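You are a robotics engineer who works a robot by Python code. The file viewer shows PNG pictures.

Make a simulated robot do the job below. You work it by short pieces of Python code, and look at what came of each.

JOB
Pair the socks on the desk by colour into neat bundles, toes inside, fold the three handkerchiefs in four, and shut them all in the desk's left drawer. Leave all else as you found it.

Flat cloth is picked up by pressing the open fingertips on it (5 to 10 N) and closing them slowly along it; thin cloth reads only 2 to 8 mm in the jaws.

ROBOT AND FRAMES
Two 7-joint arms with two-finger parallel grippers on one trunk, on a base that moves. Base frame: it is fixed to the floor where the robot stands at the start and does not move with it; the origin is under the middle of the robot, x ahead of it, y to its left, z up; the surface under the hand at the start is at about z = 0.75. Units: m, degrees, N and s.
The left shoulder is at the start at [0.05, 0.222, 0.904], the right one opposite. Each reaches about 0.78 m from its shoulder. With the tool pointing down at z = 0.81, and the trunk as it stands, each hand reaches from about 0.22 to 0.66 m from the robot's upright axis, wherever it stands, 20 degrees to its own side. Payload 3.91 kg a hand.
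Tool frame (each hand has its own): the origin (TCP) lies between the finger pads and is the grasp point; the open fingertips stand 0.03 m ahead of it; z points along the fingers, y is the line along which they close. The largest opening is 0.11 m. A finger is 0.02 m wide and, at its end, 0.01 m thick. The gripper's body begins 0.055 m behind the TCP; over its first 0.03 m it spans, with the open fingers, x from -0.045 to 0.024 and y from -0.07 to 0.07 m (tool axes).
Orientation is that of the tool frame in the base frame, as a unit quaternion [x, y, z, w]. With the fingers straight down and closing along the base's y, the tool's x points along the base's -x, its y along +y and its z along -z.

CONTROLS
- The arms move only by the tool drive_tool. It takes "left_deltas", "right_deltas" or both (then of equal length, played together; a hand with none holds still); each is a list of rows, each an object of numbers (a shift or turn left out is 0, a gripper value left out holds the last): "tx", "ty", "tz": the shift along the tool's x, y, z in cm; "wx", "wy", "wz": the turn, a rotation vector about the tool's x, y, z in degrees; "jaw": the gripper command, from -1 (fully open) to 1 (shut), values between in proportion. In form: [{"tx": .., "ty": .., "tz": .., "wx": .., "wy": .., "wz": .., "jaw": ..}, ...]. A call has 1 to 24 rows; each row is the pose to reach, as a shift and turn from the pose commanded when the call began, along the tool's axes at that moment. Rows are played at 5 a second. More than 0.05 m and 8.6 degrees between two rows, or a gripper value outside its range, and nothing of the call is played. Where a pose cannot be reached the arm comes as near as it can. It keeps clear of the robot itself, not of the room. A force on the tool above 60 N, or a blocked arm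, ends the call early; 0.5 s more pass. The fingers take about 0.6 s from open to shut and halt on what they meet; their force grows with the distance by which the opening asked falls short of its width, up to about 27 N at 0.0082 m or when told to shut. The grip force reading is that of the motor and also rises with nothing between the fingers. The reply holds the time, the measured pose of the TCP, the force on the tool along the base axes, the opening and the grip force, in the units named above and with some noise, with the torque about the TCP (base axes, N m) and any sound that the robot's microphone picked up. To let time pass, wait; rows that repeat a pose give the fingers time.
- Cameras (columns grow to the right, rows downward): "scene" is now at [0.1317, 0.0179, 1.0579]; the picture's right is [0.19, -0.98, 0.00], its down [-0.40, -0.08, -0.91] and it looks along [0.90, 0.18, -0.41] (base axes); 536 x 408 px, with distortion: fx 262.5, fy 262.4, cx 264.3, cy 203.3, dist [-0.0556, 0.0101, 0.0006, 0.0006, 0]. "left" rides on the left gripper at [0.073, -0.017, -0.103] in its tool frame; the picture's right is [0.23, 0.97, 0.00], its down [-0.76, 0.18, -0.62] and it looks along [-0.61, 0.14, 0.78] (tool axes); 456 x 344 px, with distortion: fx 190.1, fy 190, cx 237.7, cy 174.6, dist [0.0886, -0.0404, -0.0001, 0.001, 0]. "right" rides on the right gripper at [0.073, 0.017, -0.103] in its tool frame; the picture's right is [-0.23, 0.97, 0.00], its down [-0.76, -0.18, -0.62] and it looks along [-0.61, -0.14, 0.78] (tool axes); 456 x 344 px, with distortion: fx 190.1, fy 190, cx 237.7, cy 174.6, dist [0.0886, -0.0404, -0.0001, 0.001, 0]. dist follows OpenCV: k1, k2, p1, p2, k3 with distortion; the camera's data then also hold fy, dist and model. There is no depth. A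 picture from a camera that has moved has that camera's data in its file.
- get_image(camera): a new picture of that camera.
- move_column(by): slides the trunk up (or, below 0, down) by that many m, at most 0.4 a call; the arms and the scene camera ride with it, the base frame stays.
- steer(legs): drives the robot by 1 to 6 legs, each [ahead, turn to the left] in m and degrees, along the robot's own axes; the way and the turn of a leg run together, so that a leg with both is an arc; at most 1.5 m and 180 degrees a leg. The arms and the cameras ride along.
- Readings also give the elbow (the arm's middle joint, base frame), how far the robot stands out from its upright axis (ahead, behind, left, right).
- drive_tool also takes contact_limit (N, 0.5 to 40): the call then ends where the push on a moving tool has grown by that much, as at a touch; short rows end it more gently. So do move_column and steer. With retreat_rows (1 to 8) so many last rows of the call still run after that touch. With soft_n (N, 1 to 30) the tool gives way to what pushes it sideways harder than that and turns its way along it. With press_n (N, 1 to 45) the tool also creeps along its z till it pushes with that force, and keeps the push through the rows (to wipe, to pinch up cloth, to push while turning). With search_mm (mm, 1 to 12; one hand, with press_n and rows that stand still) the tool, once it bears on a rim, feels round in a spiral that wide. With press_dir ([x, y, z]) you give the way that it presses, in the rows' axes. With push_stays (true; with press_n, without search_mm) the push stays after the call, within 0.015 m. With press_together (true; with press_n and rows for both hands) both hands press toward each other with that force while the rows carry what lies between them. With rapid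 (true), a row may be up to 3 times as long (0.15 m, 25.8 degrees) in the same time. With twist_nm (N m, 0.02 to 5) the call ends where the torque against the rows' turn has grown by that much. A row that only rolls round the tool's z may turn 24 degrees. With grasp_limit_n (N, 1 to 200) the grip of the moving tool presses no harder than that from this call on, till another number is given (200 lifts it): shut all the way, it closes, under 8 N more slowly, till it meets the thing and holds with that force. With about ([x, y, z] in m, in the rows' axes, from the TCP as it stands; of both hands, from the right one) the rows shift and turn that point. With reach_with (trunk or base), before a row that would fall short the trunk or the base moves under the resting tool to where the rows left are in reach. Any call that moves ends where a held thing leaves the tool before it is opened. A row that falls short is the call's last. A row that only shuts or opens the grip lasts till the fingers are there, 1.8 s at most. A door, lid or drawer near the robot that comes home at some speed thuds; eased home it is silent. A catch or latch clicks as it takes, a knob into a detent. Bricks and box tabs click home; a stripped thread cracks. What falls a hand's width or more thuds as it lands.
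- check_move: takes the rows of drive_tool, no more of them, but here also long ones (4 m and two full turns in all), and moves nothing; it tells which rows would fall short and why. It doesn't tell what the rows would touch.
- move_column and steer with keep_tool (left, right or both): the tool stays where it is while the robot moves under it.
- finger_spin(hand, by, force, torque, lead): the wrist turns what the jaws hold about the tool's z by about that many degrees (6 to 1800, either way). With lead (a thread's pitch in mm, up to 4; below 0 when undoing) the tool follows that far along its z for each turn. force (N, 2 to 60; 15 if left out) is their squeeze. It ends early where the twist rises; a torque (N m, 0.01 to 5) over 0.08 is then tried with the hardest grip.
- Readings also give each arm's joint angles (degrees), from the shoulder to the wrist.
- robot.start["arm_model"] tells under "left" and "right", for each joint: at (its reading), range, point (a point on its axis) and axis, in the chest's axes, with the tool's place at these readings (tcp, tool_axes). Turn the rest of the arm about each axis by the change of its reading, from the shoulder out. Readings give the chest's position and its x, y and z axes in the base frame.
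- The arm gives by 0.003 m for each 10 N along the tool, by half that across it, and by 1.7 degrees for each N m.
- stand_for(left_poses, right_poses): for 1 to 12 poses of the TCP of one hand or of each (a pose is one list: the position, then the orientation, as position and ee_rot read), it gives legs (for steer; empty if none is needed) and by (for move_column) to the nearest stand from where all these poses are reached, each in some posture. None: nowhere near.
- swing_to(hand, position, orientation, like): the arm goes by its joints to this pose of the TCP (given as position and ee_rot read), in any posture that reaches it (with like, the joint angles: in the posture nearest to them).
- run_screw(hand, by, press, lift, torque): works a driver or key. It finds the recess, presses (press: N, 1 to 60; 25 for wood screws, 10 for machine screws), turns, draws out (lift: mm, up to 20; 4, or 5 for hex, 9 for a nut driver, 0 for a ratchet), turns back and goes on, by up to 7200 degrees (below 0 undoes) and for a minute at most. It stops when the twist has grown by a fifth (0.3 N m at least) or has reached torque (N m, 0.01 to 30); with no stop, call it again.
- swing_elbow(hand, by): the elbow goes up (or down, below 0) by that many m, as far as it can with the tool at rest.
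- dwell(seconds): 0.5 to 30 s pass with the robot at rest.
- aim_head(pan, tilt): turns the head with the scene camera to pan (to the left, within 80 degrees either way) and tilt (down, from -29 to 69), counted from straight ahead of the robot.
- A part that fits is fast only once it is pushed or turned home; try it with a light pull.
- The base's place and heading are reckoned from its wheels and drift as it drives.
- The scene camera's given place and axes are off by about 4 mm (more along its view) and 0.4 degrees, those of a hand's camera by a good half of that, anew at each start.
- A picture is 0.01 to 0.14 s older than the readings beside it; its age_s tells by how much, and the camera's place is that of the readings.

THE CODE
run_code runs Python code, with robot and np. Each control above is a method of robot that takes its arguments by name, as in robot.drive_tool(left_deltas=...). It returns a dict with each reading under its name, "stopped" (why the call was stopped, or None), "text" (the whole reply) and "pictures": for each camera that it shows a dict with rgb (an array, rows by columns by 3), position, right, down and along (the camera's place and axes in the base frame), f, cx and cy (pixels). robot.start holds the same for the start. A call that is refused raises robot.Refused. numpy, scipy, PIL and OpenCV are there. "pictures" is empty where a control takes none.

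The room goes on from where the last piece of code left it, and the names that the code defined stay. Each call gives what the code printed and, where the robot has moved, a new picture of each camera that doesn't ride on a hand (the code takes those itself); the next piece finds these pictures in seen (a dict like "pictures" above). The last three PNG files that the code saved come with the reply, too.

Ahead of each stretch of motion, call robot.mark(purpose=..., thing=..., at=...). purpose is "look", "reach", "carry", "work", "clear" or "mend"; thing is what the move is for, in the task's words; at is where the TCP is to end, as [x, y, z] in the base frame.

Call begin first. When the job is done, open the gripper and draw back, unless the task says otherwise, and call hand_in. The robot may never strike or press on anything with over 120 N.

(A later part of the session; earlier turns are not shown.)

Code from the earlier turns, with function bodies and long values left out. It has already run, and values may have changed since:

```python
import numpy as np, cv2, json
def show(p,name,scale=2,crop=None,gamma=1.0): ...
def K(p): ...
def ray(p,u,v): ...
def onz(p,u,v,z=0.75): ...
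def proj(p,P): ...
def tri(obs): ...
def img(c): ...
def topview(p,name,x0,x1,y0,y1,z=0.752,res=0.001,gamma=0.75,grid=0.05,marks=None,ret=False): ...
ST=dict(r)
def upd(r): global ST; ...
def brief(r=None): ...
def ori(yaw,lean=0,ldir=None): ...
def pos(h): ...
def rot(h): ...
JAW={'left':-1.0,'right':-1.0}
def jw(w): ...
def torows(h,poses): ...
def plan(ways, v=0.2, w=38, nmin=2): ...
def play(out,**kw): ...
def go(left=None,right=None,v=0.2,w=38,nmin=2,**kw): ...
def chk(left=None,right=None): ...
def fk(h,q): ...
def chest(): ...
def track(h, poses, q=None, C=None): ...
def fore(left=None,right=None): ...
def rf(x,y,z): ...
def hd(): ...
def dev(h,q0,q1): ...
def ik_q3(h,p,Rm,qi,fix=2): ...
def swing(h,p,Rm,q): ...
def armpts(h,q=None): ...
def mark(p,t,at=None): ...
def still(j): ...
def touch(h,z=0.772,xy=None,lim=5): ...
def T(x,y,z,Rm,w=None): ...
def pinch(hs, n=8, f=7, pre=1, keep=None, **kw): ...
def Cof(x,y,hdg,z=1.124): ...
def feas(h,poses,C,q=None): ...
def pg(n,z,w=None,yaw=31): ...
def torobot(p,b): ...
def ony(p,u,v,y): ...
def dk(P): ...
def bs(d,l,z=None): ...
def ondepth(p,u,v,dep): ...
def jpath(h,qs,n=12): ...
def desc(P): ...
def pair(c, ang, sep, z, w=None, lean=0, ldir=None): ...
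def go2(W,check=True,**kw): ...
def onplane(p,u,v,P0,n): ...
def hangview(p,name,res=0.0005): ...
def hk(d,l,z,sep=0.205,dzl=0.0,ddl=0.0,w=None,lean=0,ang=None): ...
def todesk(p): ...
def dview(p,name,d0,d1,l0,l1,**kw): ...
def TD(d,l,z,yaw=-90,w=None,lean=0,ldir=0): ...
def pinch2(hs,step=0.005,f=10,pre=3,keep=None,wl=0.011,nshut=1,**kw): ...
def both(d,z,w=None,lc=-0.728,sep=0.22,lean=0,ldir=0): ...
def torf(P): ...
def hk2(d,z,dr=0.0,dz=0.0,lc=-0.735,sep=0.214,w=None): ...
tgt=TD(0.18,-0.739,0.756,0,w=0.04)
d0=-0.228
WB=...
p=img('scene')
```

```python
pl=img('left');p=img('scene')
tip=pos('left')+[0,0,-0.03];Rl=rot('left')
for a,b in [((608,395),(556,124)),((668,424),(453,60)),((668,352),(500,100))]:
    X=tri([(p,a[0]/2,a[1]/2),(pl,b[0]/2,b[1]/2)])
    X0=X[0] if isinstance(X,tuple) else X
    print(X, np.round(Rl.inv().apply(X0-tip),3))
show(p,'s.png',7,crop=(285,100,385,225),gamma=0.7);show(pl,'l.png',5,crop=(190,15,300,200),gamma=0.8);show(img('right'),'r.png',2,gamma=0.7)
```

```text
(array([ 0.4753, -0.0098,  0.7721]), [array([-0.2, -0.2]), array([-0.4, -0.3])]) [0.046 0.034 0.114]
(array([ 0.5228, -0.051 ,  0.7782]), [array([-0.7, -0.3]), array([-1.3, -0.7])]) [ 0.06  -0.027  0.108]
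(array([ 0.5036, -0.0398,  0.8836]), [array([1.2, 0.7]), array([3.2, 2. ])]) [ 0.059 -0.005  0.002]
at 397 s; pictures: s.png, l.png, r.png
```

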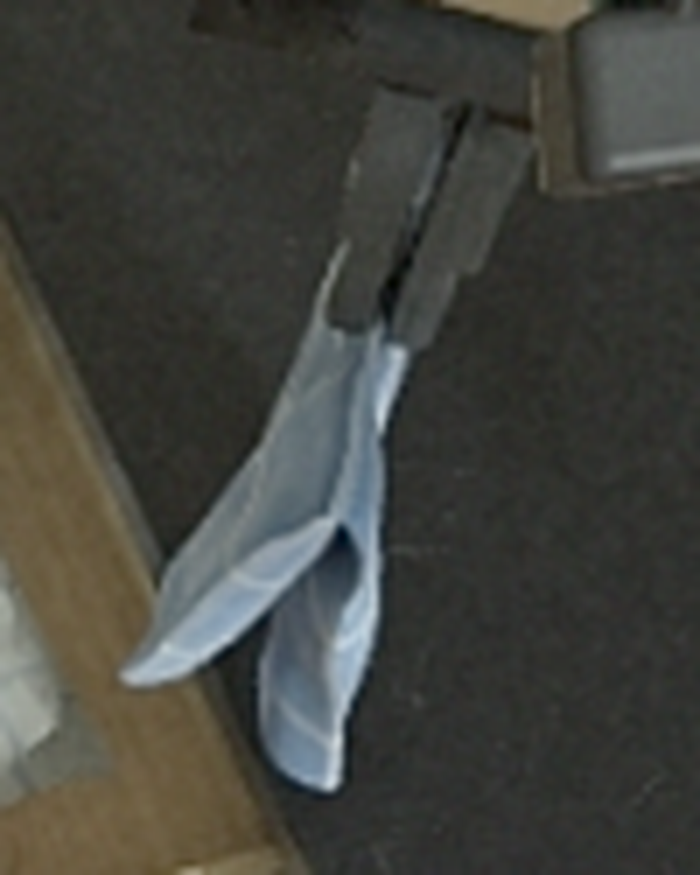

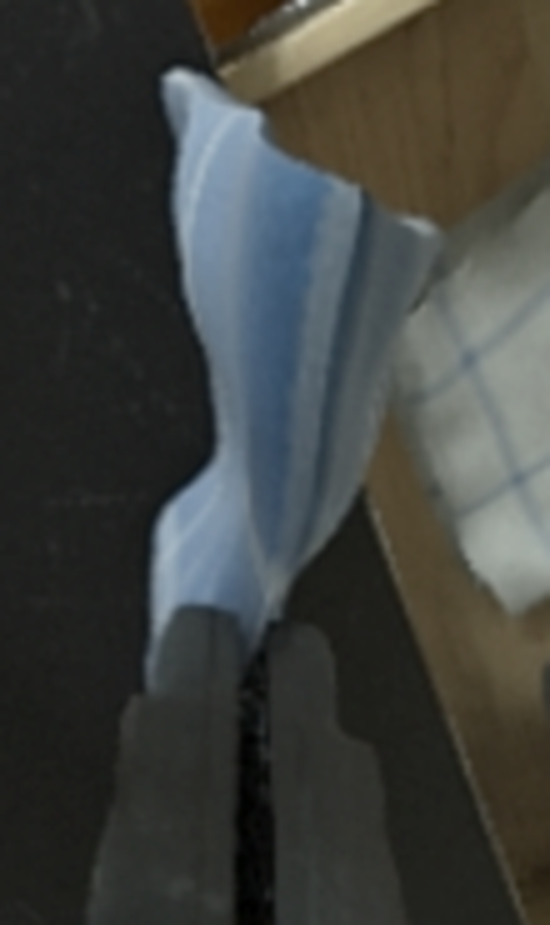

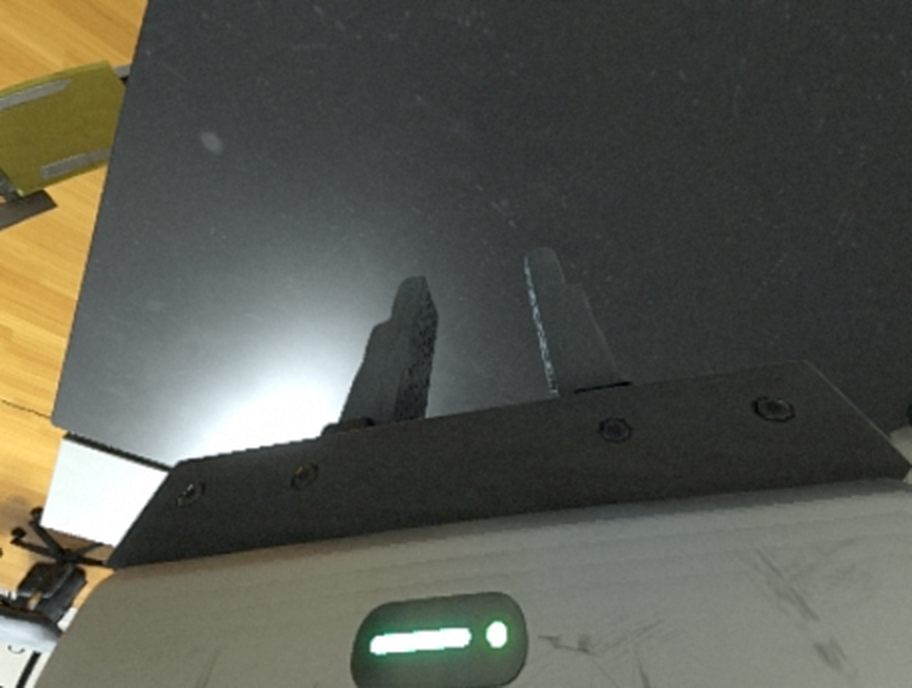

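```python
d0=-0.228
WB=[TD(-0.06,-0.44,0.885,20),TD(-0.185,-0.44,0.82,4),TD(d0,-0.452,0.782,0),TD(d0,-0.44,0.765,0),TD(d0,-0.405,0.757,0),TD(d0,-0.368,0.737,0),TD(d0,-0.328,0.702,0),TD(d0,-0.29,0.662,0)]
c=chk(WB); fore(WB)
if 'short' not in c['text']:
    mark('carry','blue handkerchief into the left drawer',WB[-1][0])
    go(WB,v=0.11)
    brief()
    p=img('scene'); show(p,'s.png',4,crop=(120,90,350,280),gamma=0.8); pl=img('left'); show(pl,'l.png',2,gamma=0.8)
    dview(p,'d.png',-0.33,0.02,-0.48,-0.1,z=0.657)
```

```text
check: every row is in reach
left [0.523 0.01  0.916] [ 80  15 -81  98  81 -97  77] el [0.25 0.08 1.07] e 0.000
left [ 0.475 -0.016  0.915] [ 79  22 -82 112  82 -97  63] el [0.21 0.09 1.07] e 0.000
left [ 0.349 -0.04   0.863] [ 71  46 -88 137  73 -92  45] el [0.09 0.08 1.05] e 0.000
left [0.278 0.    0.779] [ 64  62 -98 132  59 -76  22] el [0.   0.04 1.05] e 0.000
left [0.262 0.096 0.692] [  60   58 -100  104   63  -61    2] el [0.02 0.04 1.03] e 0.000
t 401.9 stop None base [0.3406, -0.3491, 62.2] chest z 1.1213
  left [0.2613, 0.095, 0.6917] yaw 10 z [ 0. -0. -1.] F [-0.1, -0.9, 2.7] w 0.0029 g 27.1 el [0.019, 0.044, 1.029] q [ 59  58 -99 104  63 -61   2]
  right [0.6993, -0.1104, 0.8904] yaw -28 z [ 0. -0. -1.] F [-0.5, 0.1, 2.0] w 0.037 g 0.0 el [0.849, -0.35, 1.139] q [  97   54 -107  119  -92   78  -26]
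   ["left joints allow a turn about the tool's z of: [180.0, -180.0]", 'stops so far: 1']
at 402 s; pictures: scene, s.png, l.png, d.png
```

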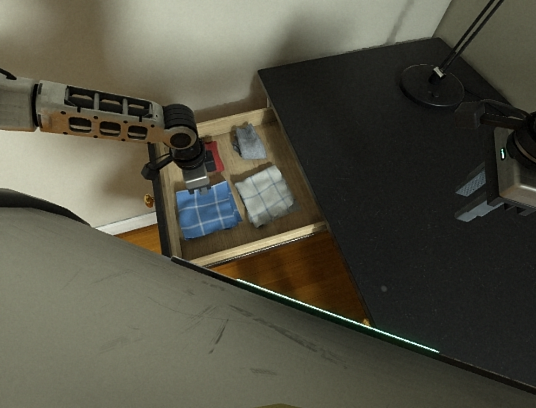

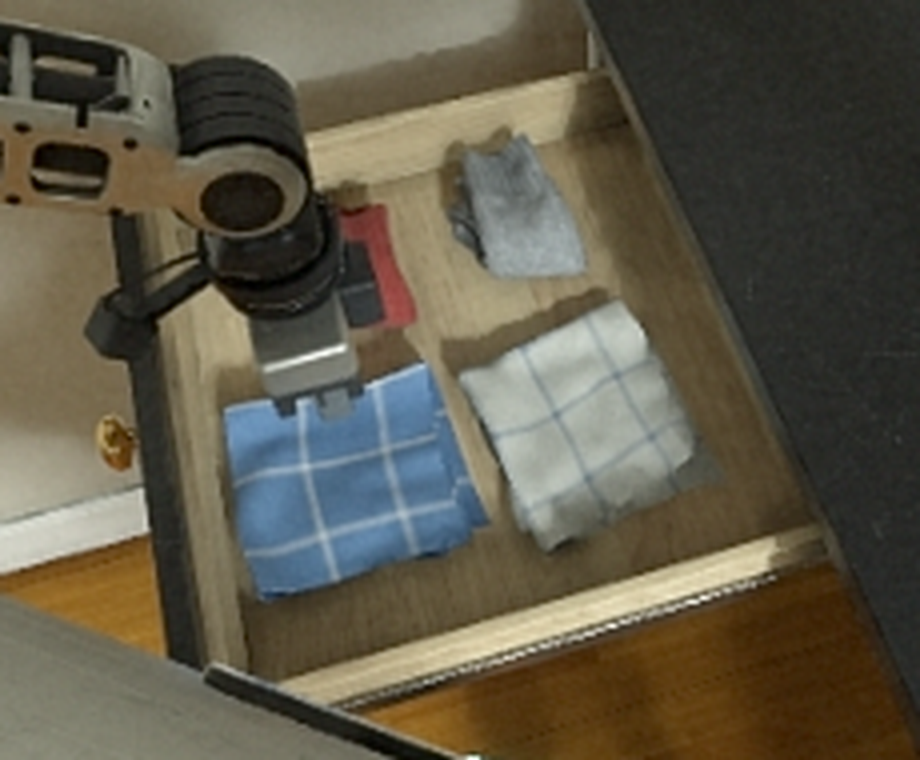

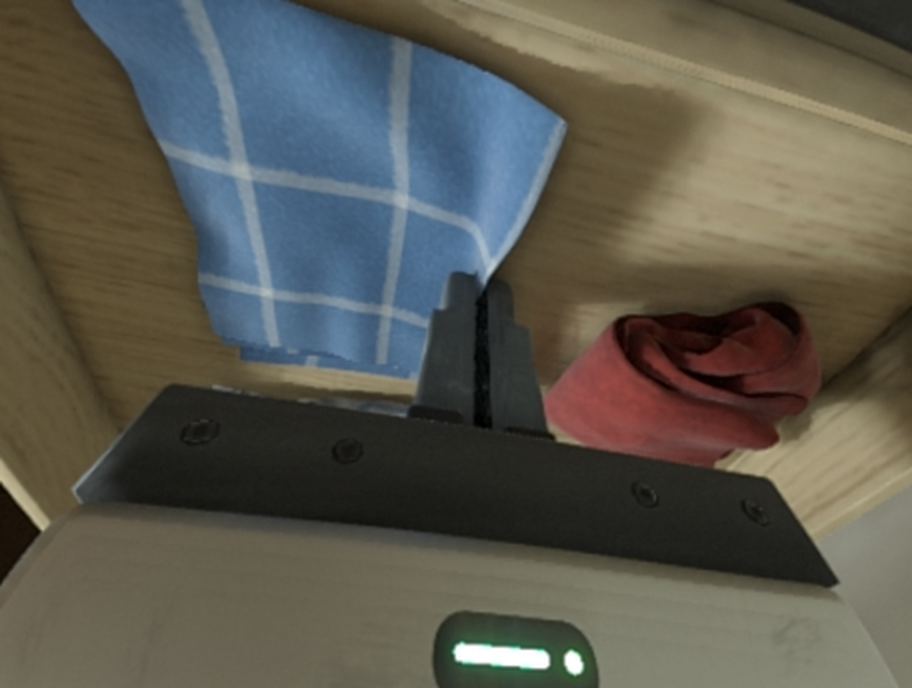

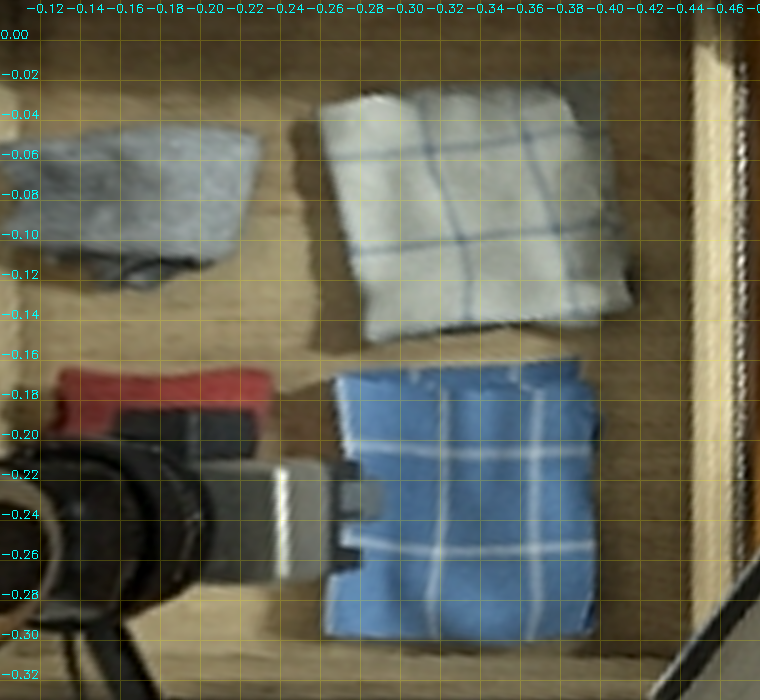

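```python
W=[TD(d0,-0.288,0.661,0,w=0.028),TD(d0,-0.266,0.661,0,w=0.028),TD(d0,-0.264,0.69,0,w=0.03),TD(-0.17,-0.29,0.79,0,w=0.036),TD(-0.06,-0.32,0.84,-5,w=0.037)]
c=chk(W)
mark('clear','blue handkerchief',W[-1][0])
go(W[:1],nmin=3); go(W[1:],v=0.14)
brief()
p=img('scene'); show(p,'s.png',4,crop=(120,90,350,280),gamma=0.8)
mark('look','green handkerchief')
upd(robot.aim_head(pan=-72,tilt=40))
p=img('scene'); show(p,'s2.png',2,gamma=0.8); dview(p,'d.png',0.3,0.66,-1.28,-0.92,z=0.753,gamma=0.6)
```

```text
check: every row is in reach
t 405.7 stop None base [0.3406, -0.3491, 62.2] chest z 1.1211
  left [0.4324, 0.0946, 0.8701] yaw 5 z [-0.  0. -1.] F [-0.9, -0.3, -0.2] w 0.0351 g 0.2 el [0.145, 0.094, 1.078] q [ 80  35 -89 101  81 -87   9]
  right [0.6992, -0.1104, 0.8902] yaw -28 z [ 0. -0. -1.] F [-0.5, 0.3, 2.0] w 0.037 g 0.0 el [0.849, -0.349, 1.139] q [  97   54 -107  119  -92   78  -26]
   ["left joints allow a turn about the tool's z of: [180.0, -160.0]", 'stops so far: 1']
at 408 s; pictures: scene, s.png, s2.png, d.png
```

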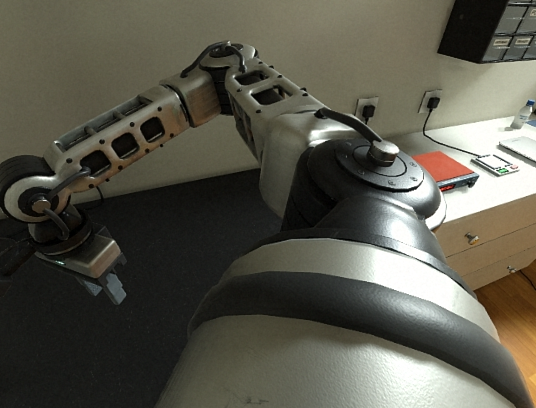

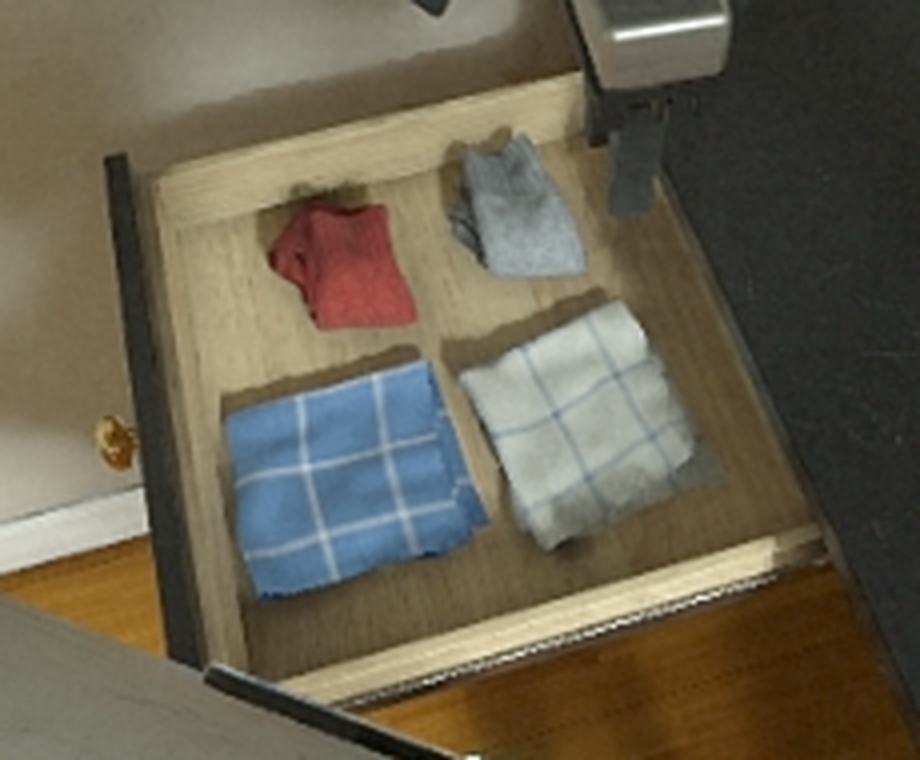

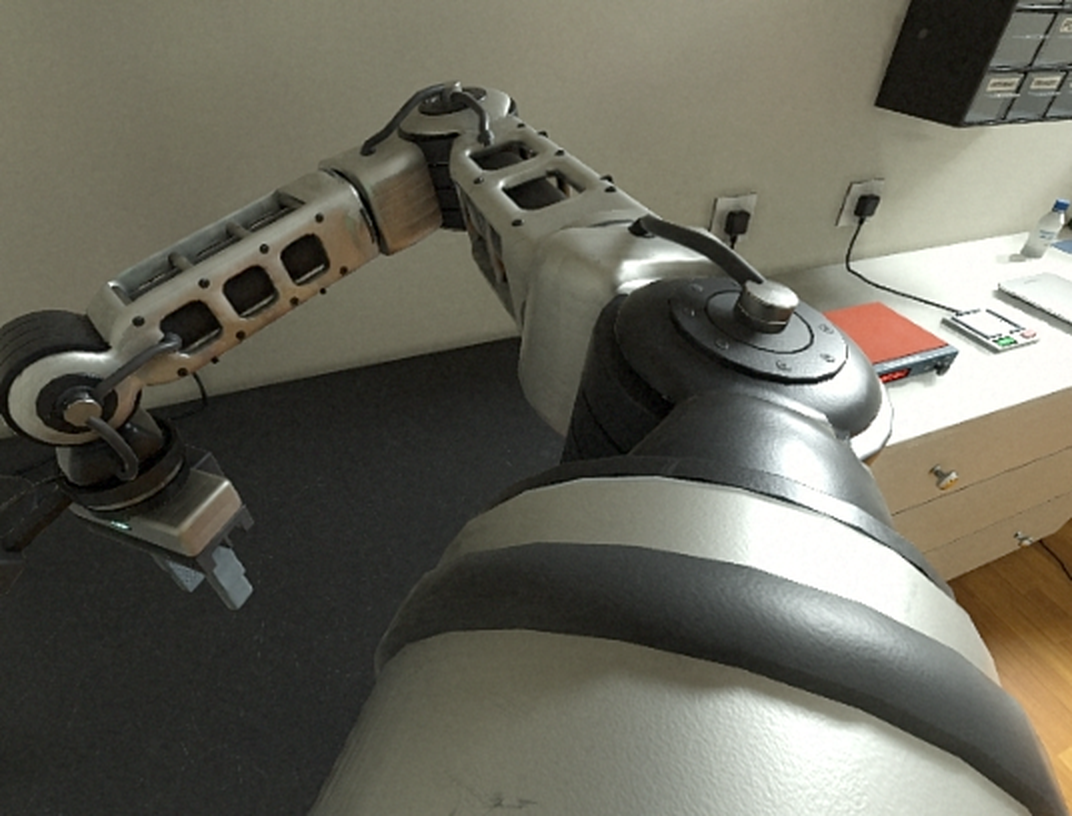

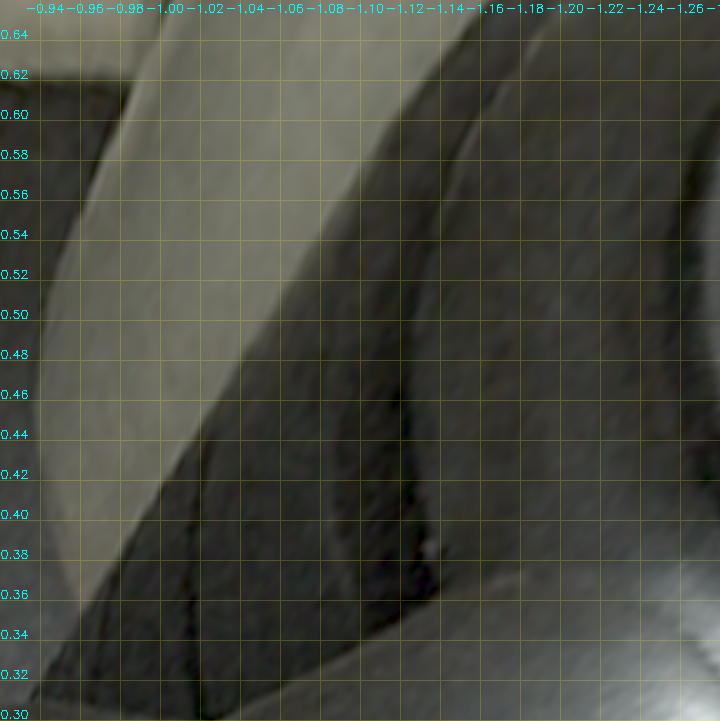

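```python
Rr=[TD(0.33,-0.85,0.865,-70,w=0.05),TD(0.44,-1.09,0.845,-90,w=0.06),TD(0.45,-1.10,0.757,-90),TD(0.24,-1.10,0.757,-90),TD(0.235,-1.17,0.84,-90)]
chk(None,Rr);fore(None,Rr)
for hdg in (45,35): 
    print(hdg);feas('right',Rr,Cof(0.3406,-0.3491,hdg,1.12),q=ST['right_joint angles'])
```

```text
check: every row is in reach
right [ 0.709 -0.121  0.891] [  98   57 -107  120  -92   79  -26] el [ 0.85 -0.36  1.14] e 0.000
right [ 0.869 -0.31   0.895] [ 102  104 -107  120  -95   86  -47] el [ 0.79 -0.59  1.1 ] e 0.000
right [ 1.03  -0.541  0.885] [ 103  115 -104   73  -95   87  -84] el [ 0.75 -0.63  1.09] e 0.000
right [ 0.99  -0.597  0.787] [  99  121 -121   73  -88   67  -84] el [ 0.73 -0.65  1.09] e 0.000
right [ 0.869 -0.692  0.87 ] [  75  147 -106   95  -78   65  -95] el [ 0.61 -0.7   1.18] e 0.000
45
  right [ 0.908 -0.36   0.895] [ 105   78 -114  104  -89   81  -50] el [ 0.79 -0.62  1.13] e 0.000
  right [ 1.057 -0.578  0.875] [ 117   81 -139   55  -74   75  -84] el [ 0.78 -0.63  1.13] e 0.000
  right [ 1.069 -0.586  0.787] [  87   70 -133   39  -51   62  -96] el [ 0.81 -0.59  1.1 ] e 0.000
  right [ 0.862 -0.622  0.787] [ 112  124 -126  105 -107   76  -69] el [ 0.61 -0.75  1.05] e 0.000
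  right [ 0.869 -0.692  0.87 ] [ 140  137 -109  100 -123  113  -92] el [ 0.6  -0.71  0.96] e 0.000
35
  right [ 0.908 -0.36   0.895] [  98   61 -107   95  -87   79  -52] el [ 0.78 -0.62  1.14] e 0.000
  right [ 1.057 -0.578  0.875] [  95   63 -116   45  -73   77  -86] el [ 0.78 -0.63  1.13] e 0.000
  right [ 1.069 -0.586  0.787] [  75   51 -108   20  -65   71  -99] el [ 0.79 -0.57  1.06] e 0.000
  right [ 0.862 -0.622  0.787] [ 108  103 -132  102 -100   67  -62] el [ 0.64 -0.77  1.09] e 0.000
  right [ 0.869 -0.692  0.87 ] [ 134  119 -124   99 -108   99  -80] el [ 0.59 -0.77  1.02] e 0.000
at 408 s; pictures: scene
```

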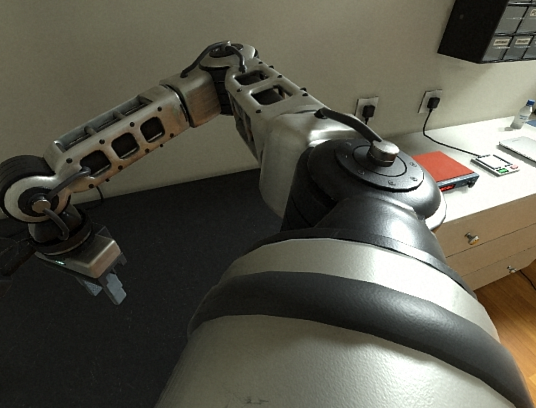

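```python
Rr=[TD(0.33,-0.86,0.86,-78,w=0.05),TD(0.43,-1.02,0.845,-90,w=0.06)]
mark('reach','green handkerchief',Rr[-1][0])
upd(robot.steer(legs=[[0,-24]]))
c=chk(None,Rr+[TD(0.45,-1.10,0.757,-90),TD(0.24,-1.10,0.757,-90)])
if 'short' not in c['text']:
    go(None,Rr,v=0.2)
brief()
pr=img('right');show(pr,'r.png',2,gamma=0.7);dview(pr,'dr.png',0.34,0.66,-1.26,-0.96,z=0.753,gamma=0.7,res=0.0004)
```

```text
check: every row is in reach
t 411.9 stop None base [0.3387, -0.3507, 38.0] chest z 1.1177
  left [0.6052, 0.0162, 0.8699] yaw -20 z [-0.  0. -1.] F [-1.0, -0.2, -0.3] w 0.0351 g 0.0 el [0.343, 0.135, 1.076] q [ 80  35 -89 101  82 -87   8]
  right [1.0354, -0.5105, 0.8747] yaw -80 z [-0.  0. -1.] F [-1.0, 1.8, 0.1] w 0.0592 g 0.1 el [0.778, -0.63, 1.119] q [  93   69 -107   61  -82   79  -71]
   ["right joints allow a turn about the tool's z of: [240.0, -100.0]", 'stops so far: 1']
at 412 s; pictures: scene, r.png, dr.png
```

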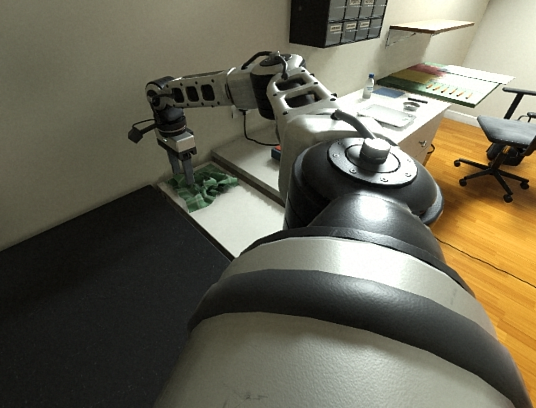

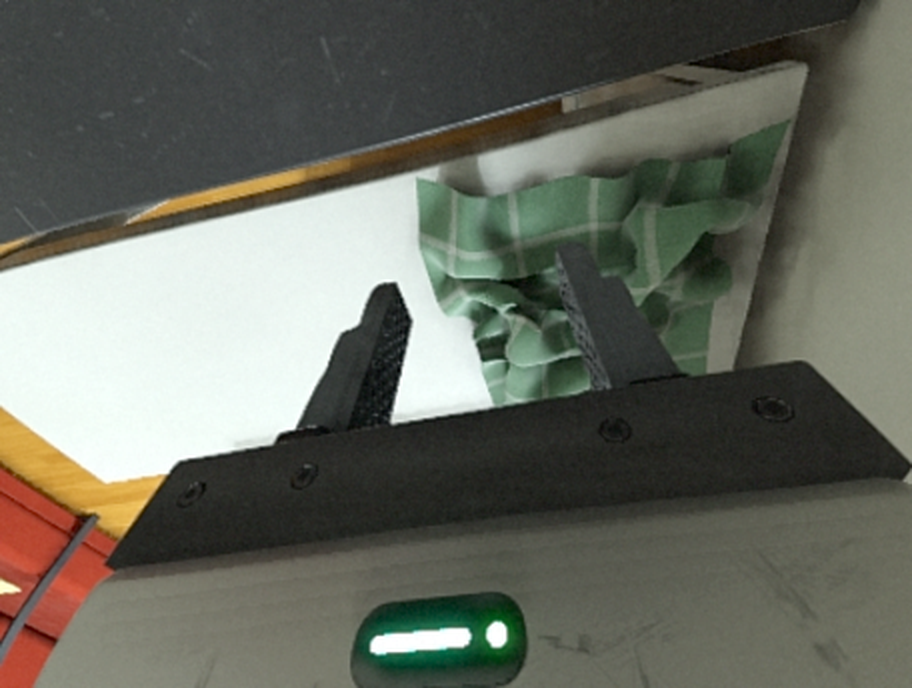

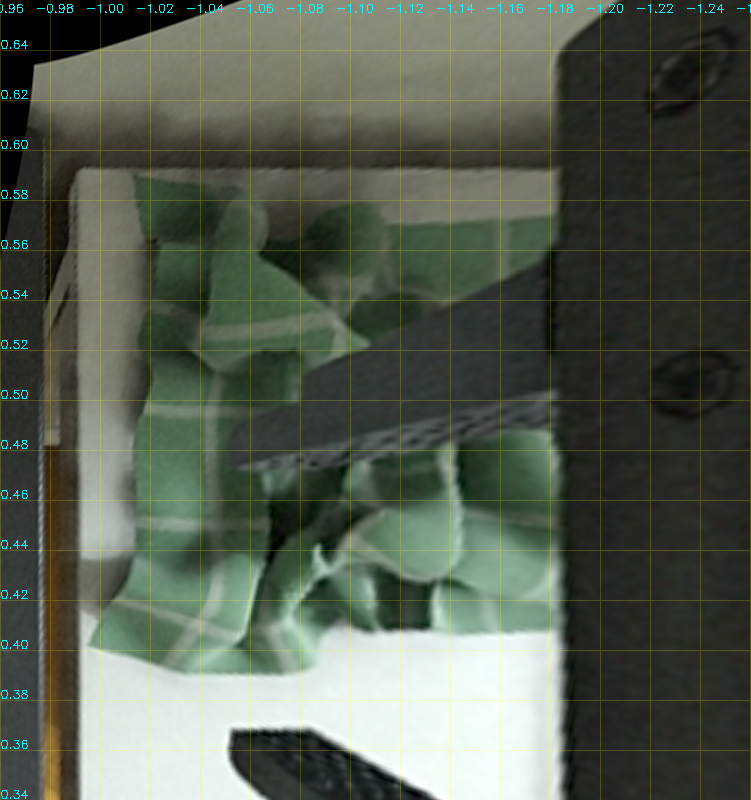

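```python
Rr=[TD(0.455,-1.085,0.80,-90,w=0.06),TD(0.458,-1.095,0.76,-90,w=0.06)]
mark('reach','green handkerchief',Rr[-1][0])
go(None,Rr,v=0.12);brief()
end=TD(0.21,-1.097,0.76,-90,w=0.06)
mark('work','slide the green handkerchief nearer',end[0])
p0=pos('right');e=end[0].copy();e[2]=p0[2]
ss=[0,0,0]+list((1-np.cos(np.linspace(0,np.pi,15)[1:]))/2)
upd(robot.drive_tool(right_deltas=torows('right',[(p0+(e-p0)*s,rot('right'),JAW['right']) for s in ss]),press_n=6));brief()
pr=img('right');show(pr,'r.png',2,gamma=0.7);show(img('scene'),'s.png',4,crop=(140,130,340,290),gamma=0.7)
```

```text
t 413.7 stop None base [0.3387, -0.3507, 38.0] chest z 1.1213
  left [0.6052, 0.0163, 0.8696] yaw -20 z [-0.  0. -1.] F [-0.4, -0.2, 0.0] w 0.0351 g 0.0 el [0.343, 0.134, 1.078] q [ 80  35 -89 101  81 -87   8]
  right [1.0755, -0.5806, 0.7901] yaw -80 z [ 0.  0. -1.] F [0.6, -0.8, 3.3] w 0.0592 g 0.1 el [0.798, -0.552, 1.056] q [  72   52 -103   14  -66   73 -102]
   ["right joints allow a turn about the tool's z of: [280.0, -70.0]", 'stops so far: 1']
t 417.4 stop None base [0.3388, -0.3507, 38.0] chest z 1.1212
  left [0.6051, 0.0162, 0.8699] yaw -20 z [ 0.  0. -1.] F [-0.1, -0.3, 0.0] w 0.0351 g 0.1 el [0.343, 0.134, 1.078] q [ 80  35 -89 101  81 -87   8]
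  right [0.832, -0.6221, 0.7807] yaw -80 z [ 0.  0. -1.] F [1.1, 1.2, 5.2] w 0.0589 g 0.1 el [0.64, -0.762, 1.136] q [  72  107 -108  108  -96   55  -59]
   ["right joints allow a turn about the tool's z of: [230.0, -110.0]", 'stops so far: 1']
at 417 s; pictures: scene, r.png, s.png
```

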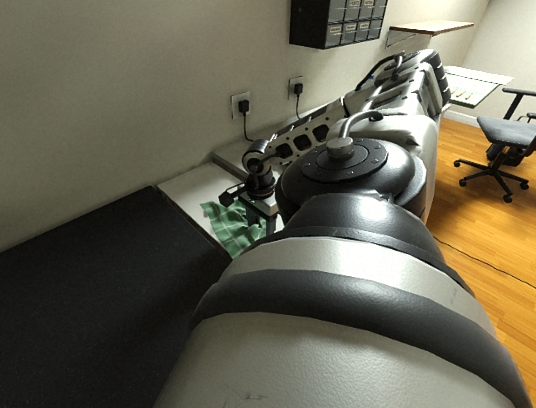

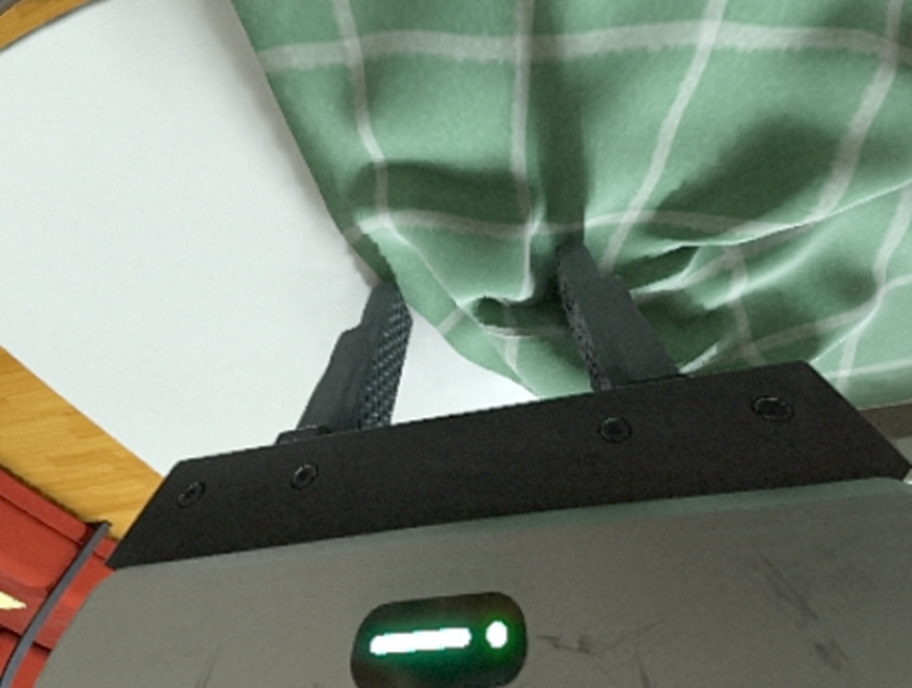

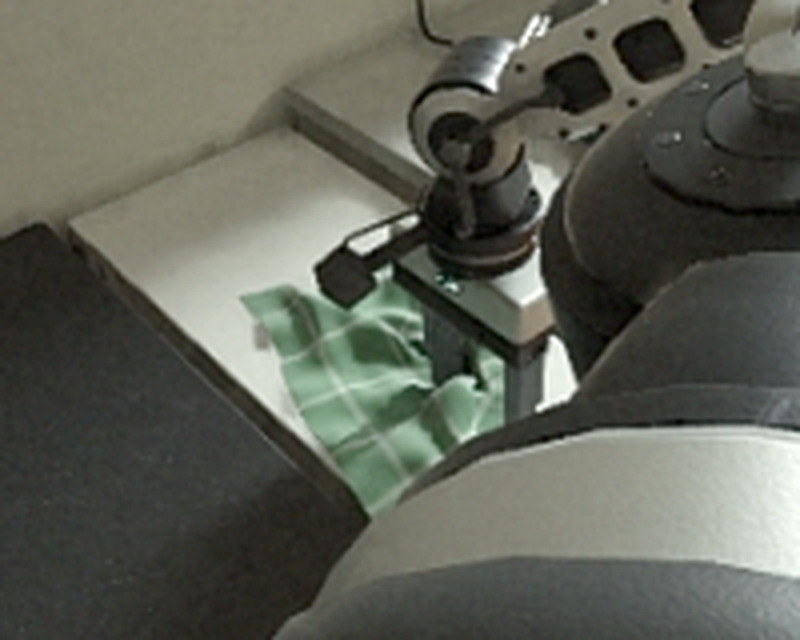

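```python
Rr=[TD(0.21,-1.10,0.80,-90,w=0.055),TD(0.19,-1.14,0.85,-92,w=0.037)]
mark('clear','green handkerchief',Rr[-1][0])
go(None,Rr,v=0.15)
mark('reach','green handkerchief, two near corners',Rr[-1][0])
upd(robot.steer(legs=[[0,-52]],keep_tool='right'))
upd(robot.aim_head(pan=-8,tilt=48));brief()
p=img('scene');pr=img('right');show(p,'s.png',2,gamma=0.7);dview(p,'d.png',0.1,0.46,-1.26,-0.94,z=0.753,gamma=0.7);dview(pr,'dr.png',0.1,0.46,-1.26,-0.94,z=0.753,gamma=0.7)
```

```text
t 428.8 stop None base [0.3379, -0.3458, -13.5] chest z 1.1218
  left [0.7891, -0.3298, 0.8698] yaw -71 z [ 0.  0. -1.] F [-0.2, -1.8, 0.0] w 0.0351 g 0.1 el [0.717, -0.051, 1.077] q [ 80  35 -89 101  81 -87   8]
  right [0.8225, -0.6647, 0.8778] yaw -82 z [ 0. -0. -1.] F [0.9, -1.5, 2.1] w 0.037 g 0.0 el [0.555, -0.772, 1.083] q [ 81  32 -85  71 -97  88 -72]
   ['stops so far: 1']
at 429 s; pictures: scene, s.png, d.png, dr.png
```

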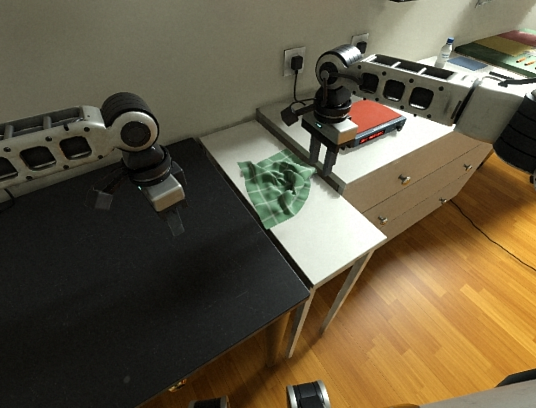

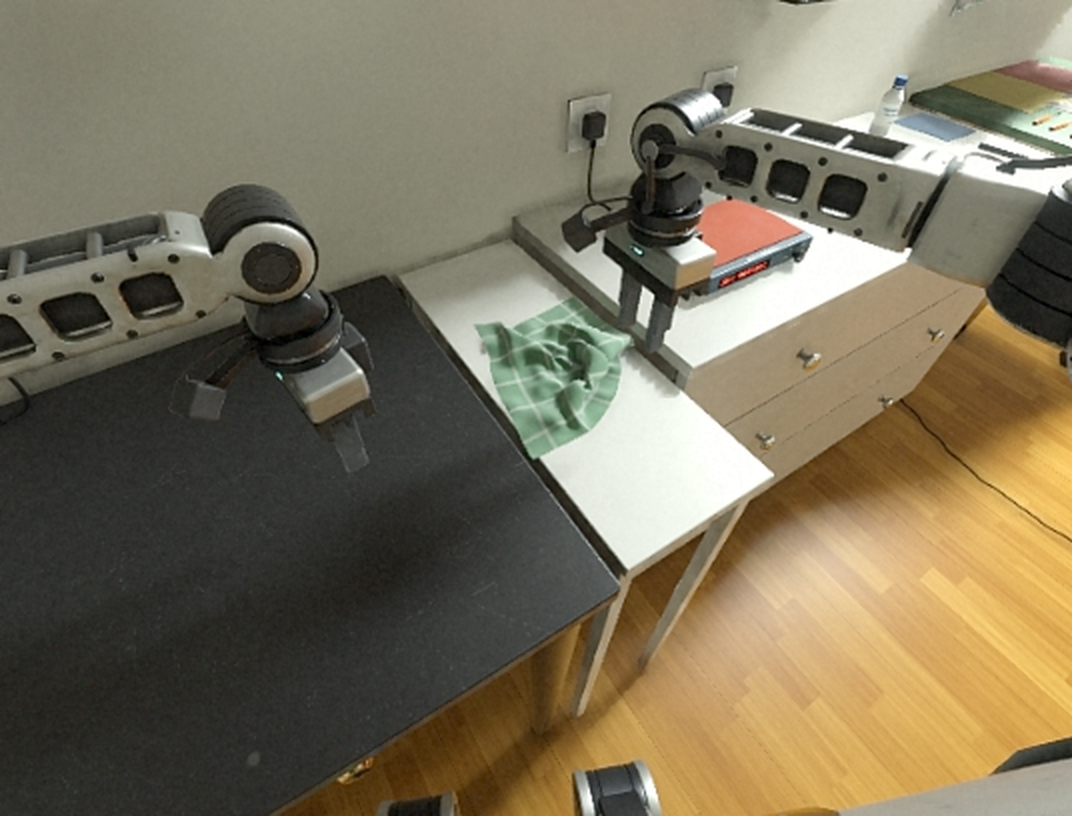

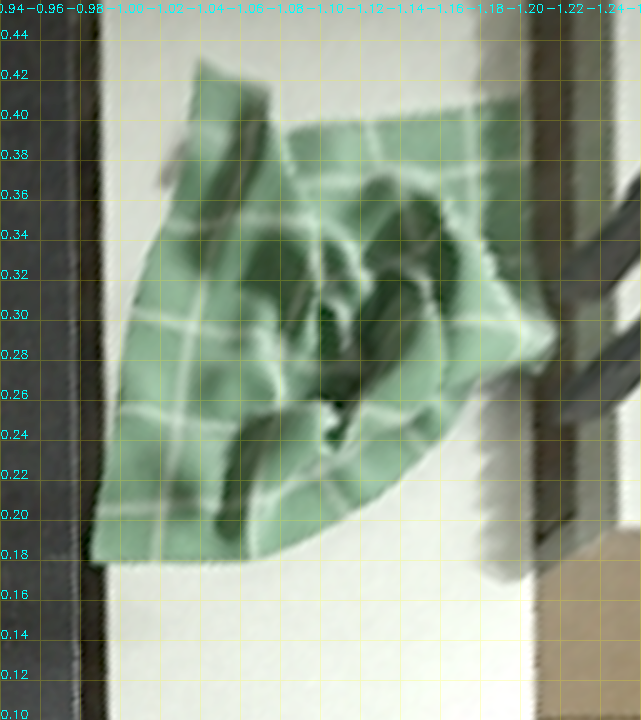

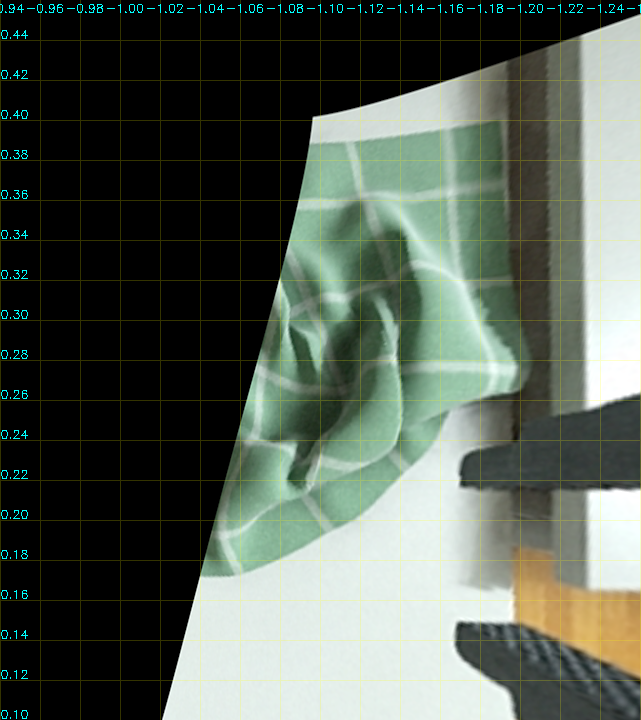

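```python
L=[TD(0.20,-0.88,0.84,-88,w=0.037),TD(0.205,-0.985,0.82,-90,w=0.037)];Rr=[TD(0.21,-1.145,0.845,-78,w=0.036),TD(0.235,-1.15,0.83,-62,w=0.036)]
c=chk(L+[TD(0.205,-1.001,0.756,-92)],Rr+[TD(0.25,-1.135,0.757,-55)])
mark('reach','green handkerchief, near edge',L[-1][0])
go(L,Rr,v=0.18);brief()
pl=img('left');pr=img('right')
dview(pl,'dl.png',0.14,0.42,-1.24,-0.96,z=0.753,res=0.0004,gamma=0.8);dview(pr,'dr.png',0.14,0.42,-1.24,-0.96,z=0.753,res=0.0004,gamma=0.8);show(pr,'r.png',4,crop=(130,0,400,200),gamma=0.8)
```

```text
check: every row is in reach
t 430.7 stop None base [0.3379, -0.3457, -13.4] chest z 1.1218
  left [0.8077, -0.5145, 0.85] yaw -80 z [-0.  0. -1.] F [-0.8, 0.9, 2.0] w 0.0351 g 0.2 el [0.713, -0.244, 1.067] q [ 79  -3 -89  58  80 -85  -6]
  right [0.8655, -0.6715, 0.8599] yaw -52 z [ 0. -0. -1.] F [-1.2, 0.9, 2.4] w 0.037 g 0.1 el [0.585, -0.733, 1.078] q [  81   22  -86   52  -97   85 -112]
   ["left joints allow a turn about the tool's z of: [160.0, -180.0]", "right joints allow a turn about the tool's z of: [280.0, -60.0]", 'stops so far: 1']
at 431 s; pictures: scene, dl.png, dr.png, r.png
```

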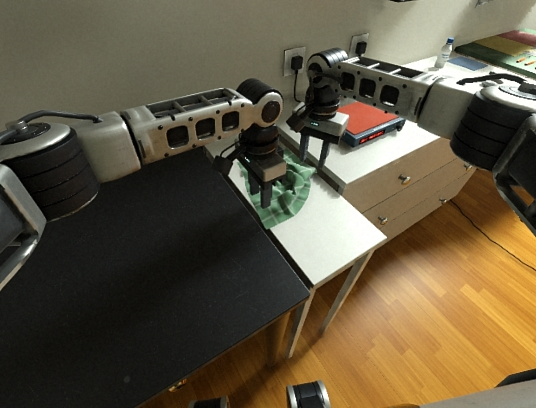

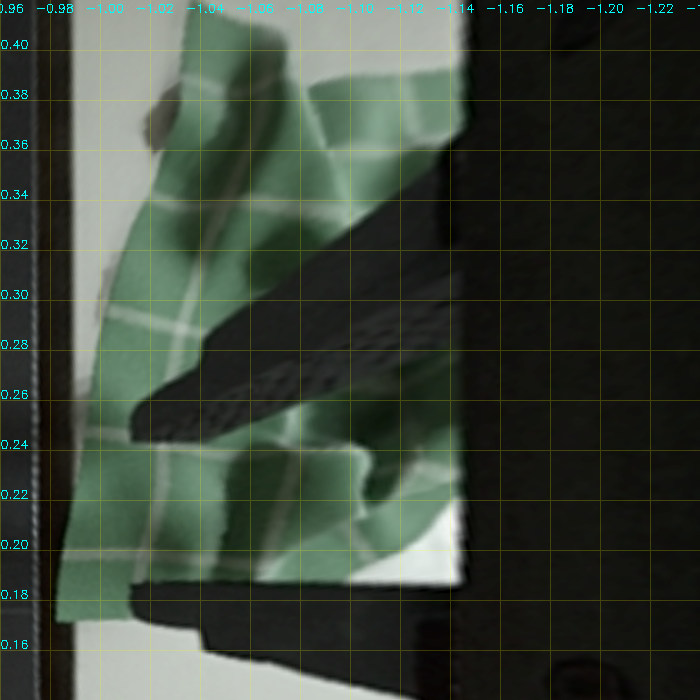

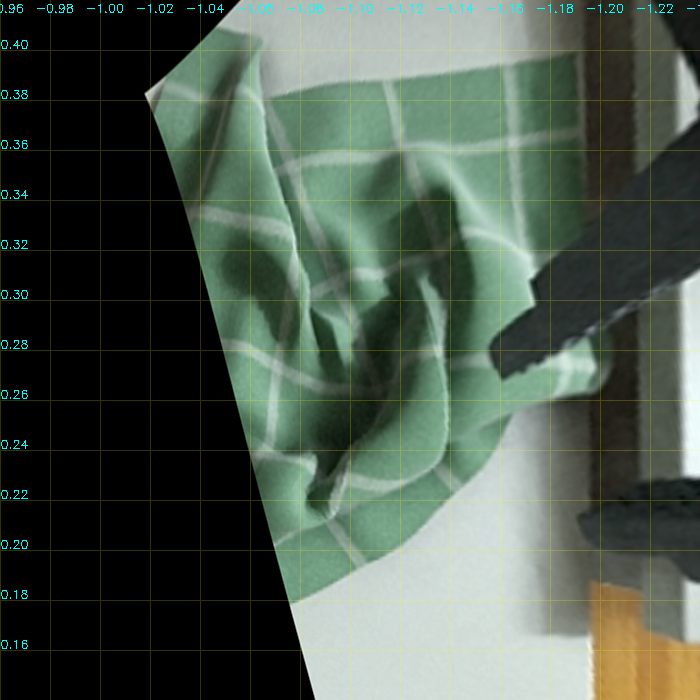

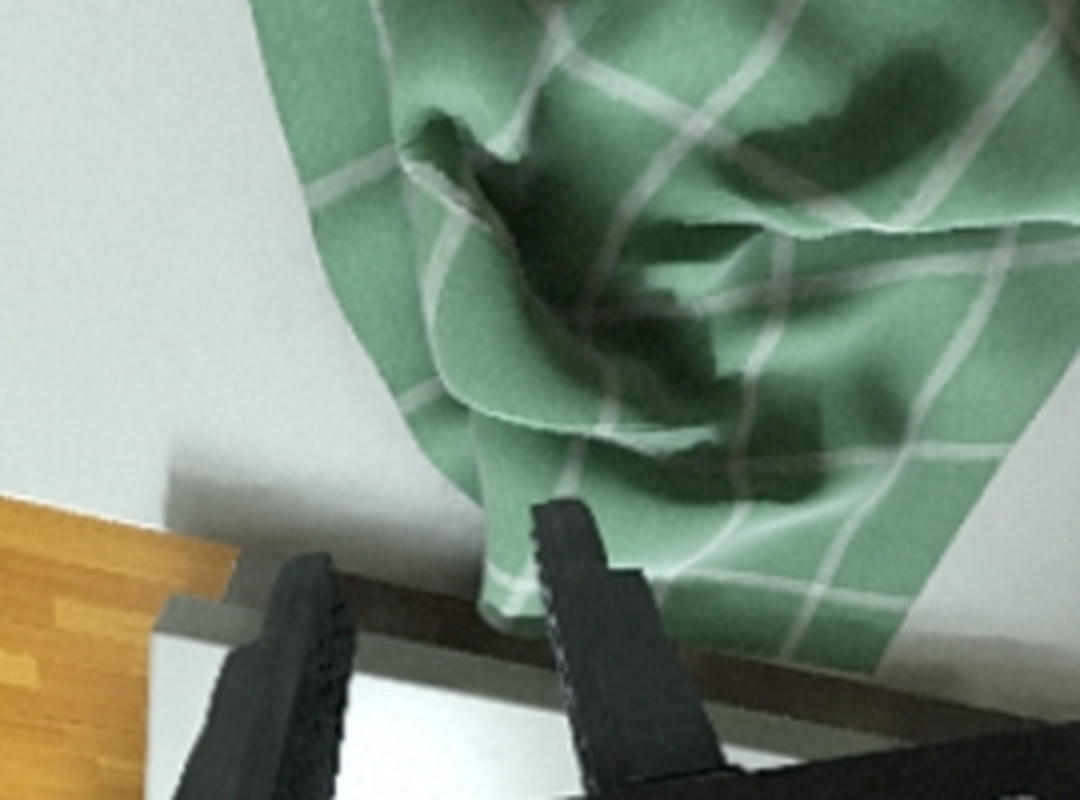

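```python
L=[TD(0.203,-1.0,0.78,-92,w=0.038),TD(0.203,-1.001,0.755,-92,w=0.038)]
mark('reach','green handkerchief, near left corner',L[-1][0])
go(L,v=0.1)
L=[TD(0.195,-0.985,0.768,-90),TD(0.135,-0.895,0.772,-85)]
mark('work','pinch the green handkerchief and draw its edge out',L[-1][0])
pinch2('left',nshut=2);brief()
show(img('left'),'l0.png',1.5,gamma=0.7)
if ST['left_grip_width']>0.0015:
    go(L,v=0.08);brief()
p=img('scene');pr=img('right');dview(p,'d.png',0.08,0.44,-1.24,-0.86,z=0.753,gamma=0.7);dview(pr,'dr.png',0.08,0.44,-1.24,-0.86,z=0.753,gamma=0.7)
```

```text
t 439.3 stop None base [0.3379, -0.3457, -13.5] chest z 1.1218
  left [0.8088, -0.5317, 0.7814] yaw -82 z [ 0.01 -0.   -1.  ] F [-0.9, 0.7, 10.0] w 0.0032 g 5.6 el [0.689, -0.276, 1.033] q [ 72 -10 -92  44  76 -78 -13]
  right [0.8651, -0.6715, 0.8604] yaw -52 z [ 0. -0. -1.] F [-1.1, 0.7, 2.2] w 0.037 g 0.0 el [0.584, -0.733, 1.078] q [  81   22  -86   52  -97   85 -111]
   ["left joints allow a turn about the tool's z of: [160.0, -190.0]", 'stops so far: 1']
t 441.7 stop None base [0.3379, -0.3457, -13.5] chest z 1.121
  left [0.7228, -0.4371, 0.7997] yaw -75 z [-0. -0. -1.] F [0.2, -0.3, 0.4] w 0.0022 g 3.6 el [0.721, -0.151, 1.029] q [ 72  15 -93  94  72 -83  18]
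  right [0.8655, -0.6716, 0.8602] yaw -52 z [ 0. -0. -1.] F [-0.7, 1.0, 1.2] w 0.037 g 0.0 el [0.584, -0.733, 1.078] q [  81   22  -86   52  -97   85 -111]
   ["left joints allow a turn about the tool's z of: [190.0, -180.0]", 'stops so far: 1']
at 442 s; pictures: scene, l0.png, d.png, dr.png
```

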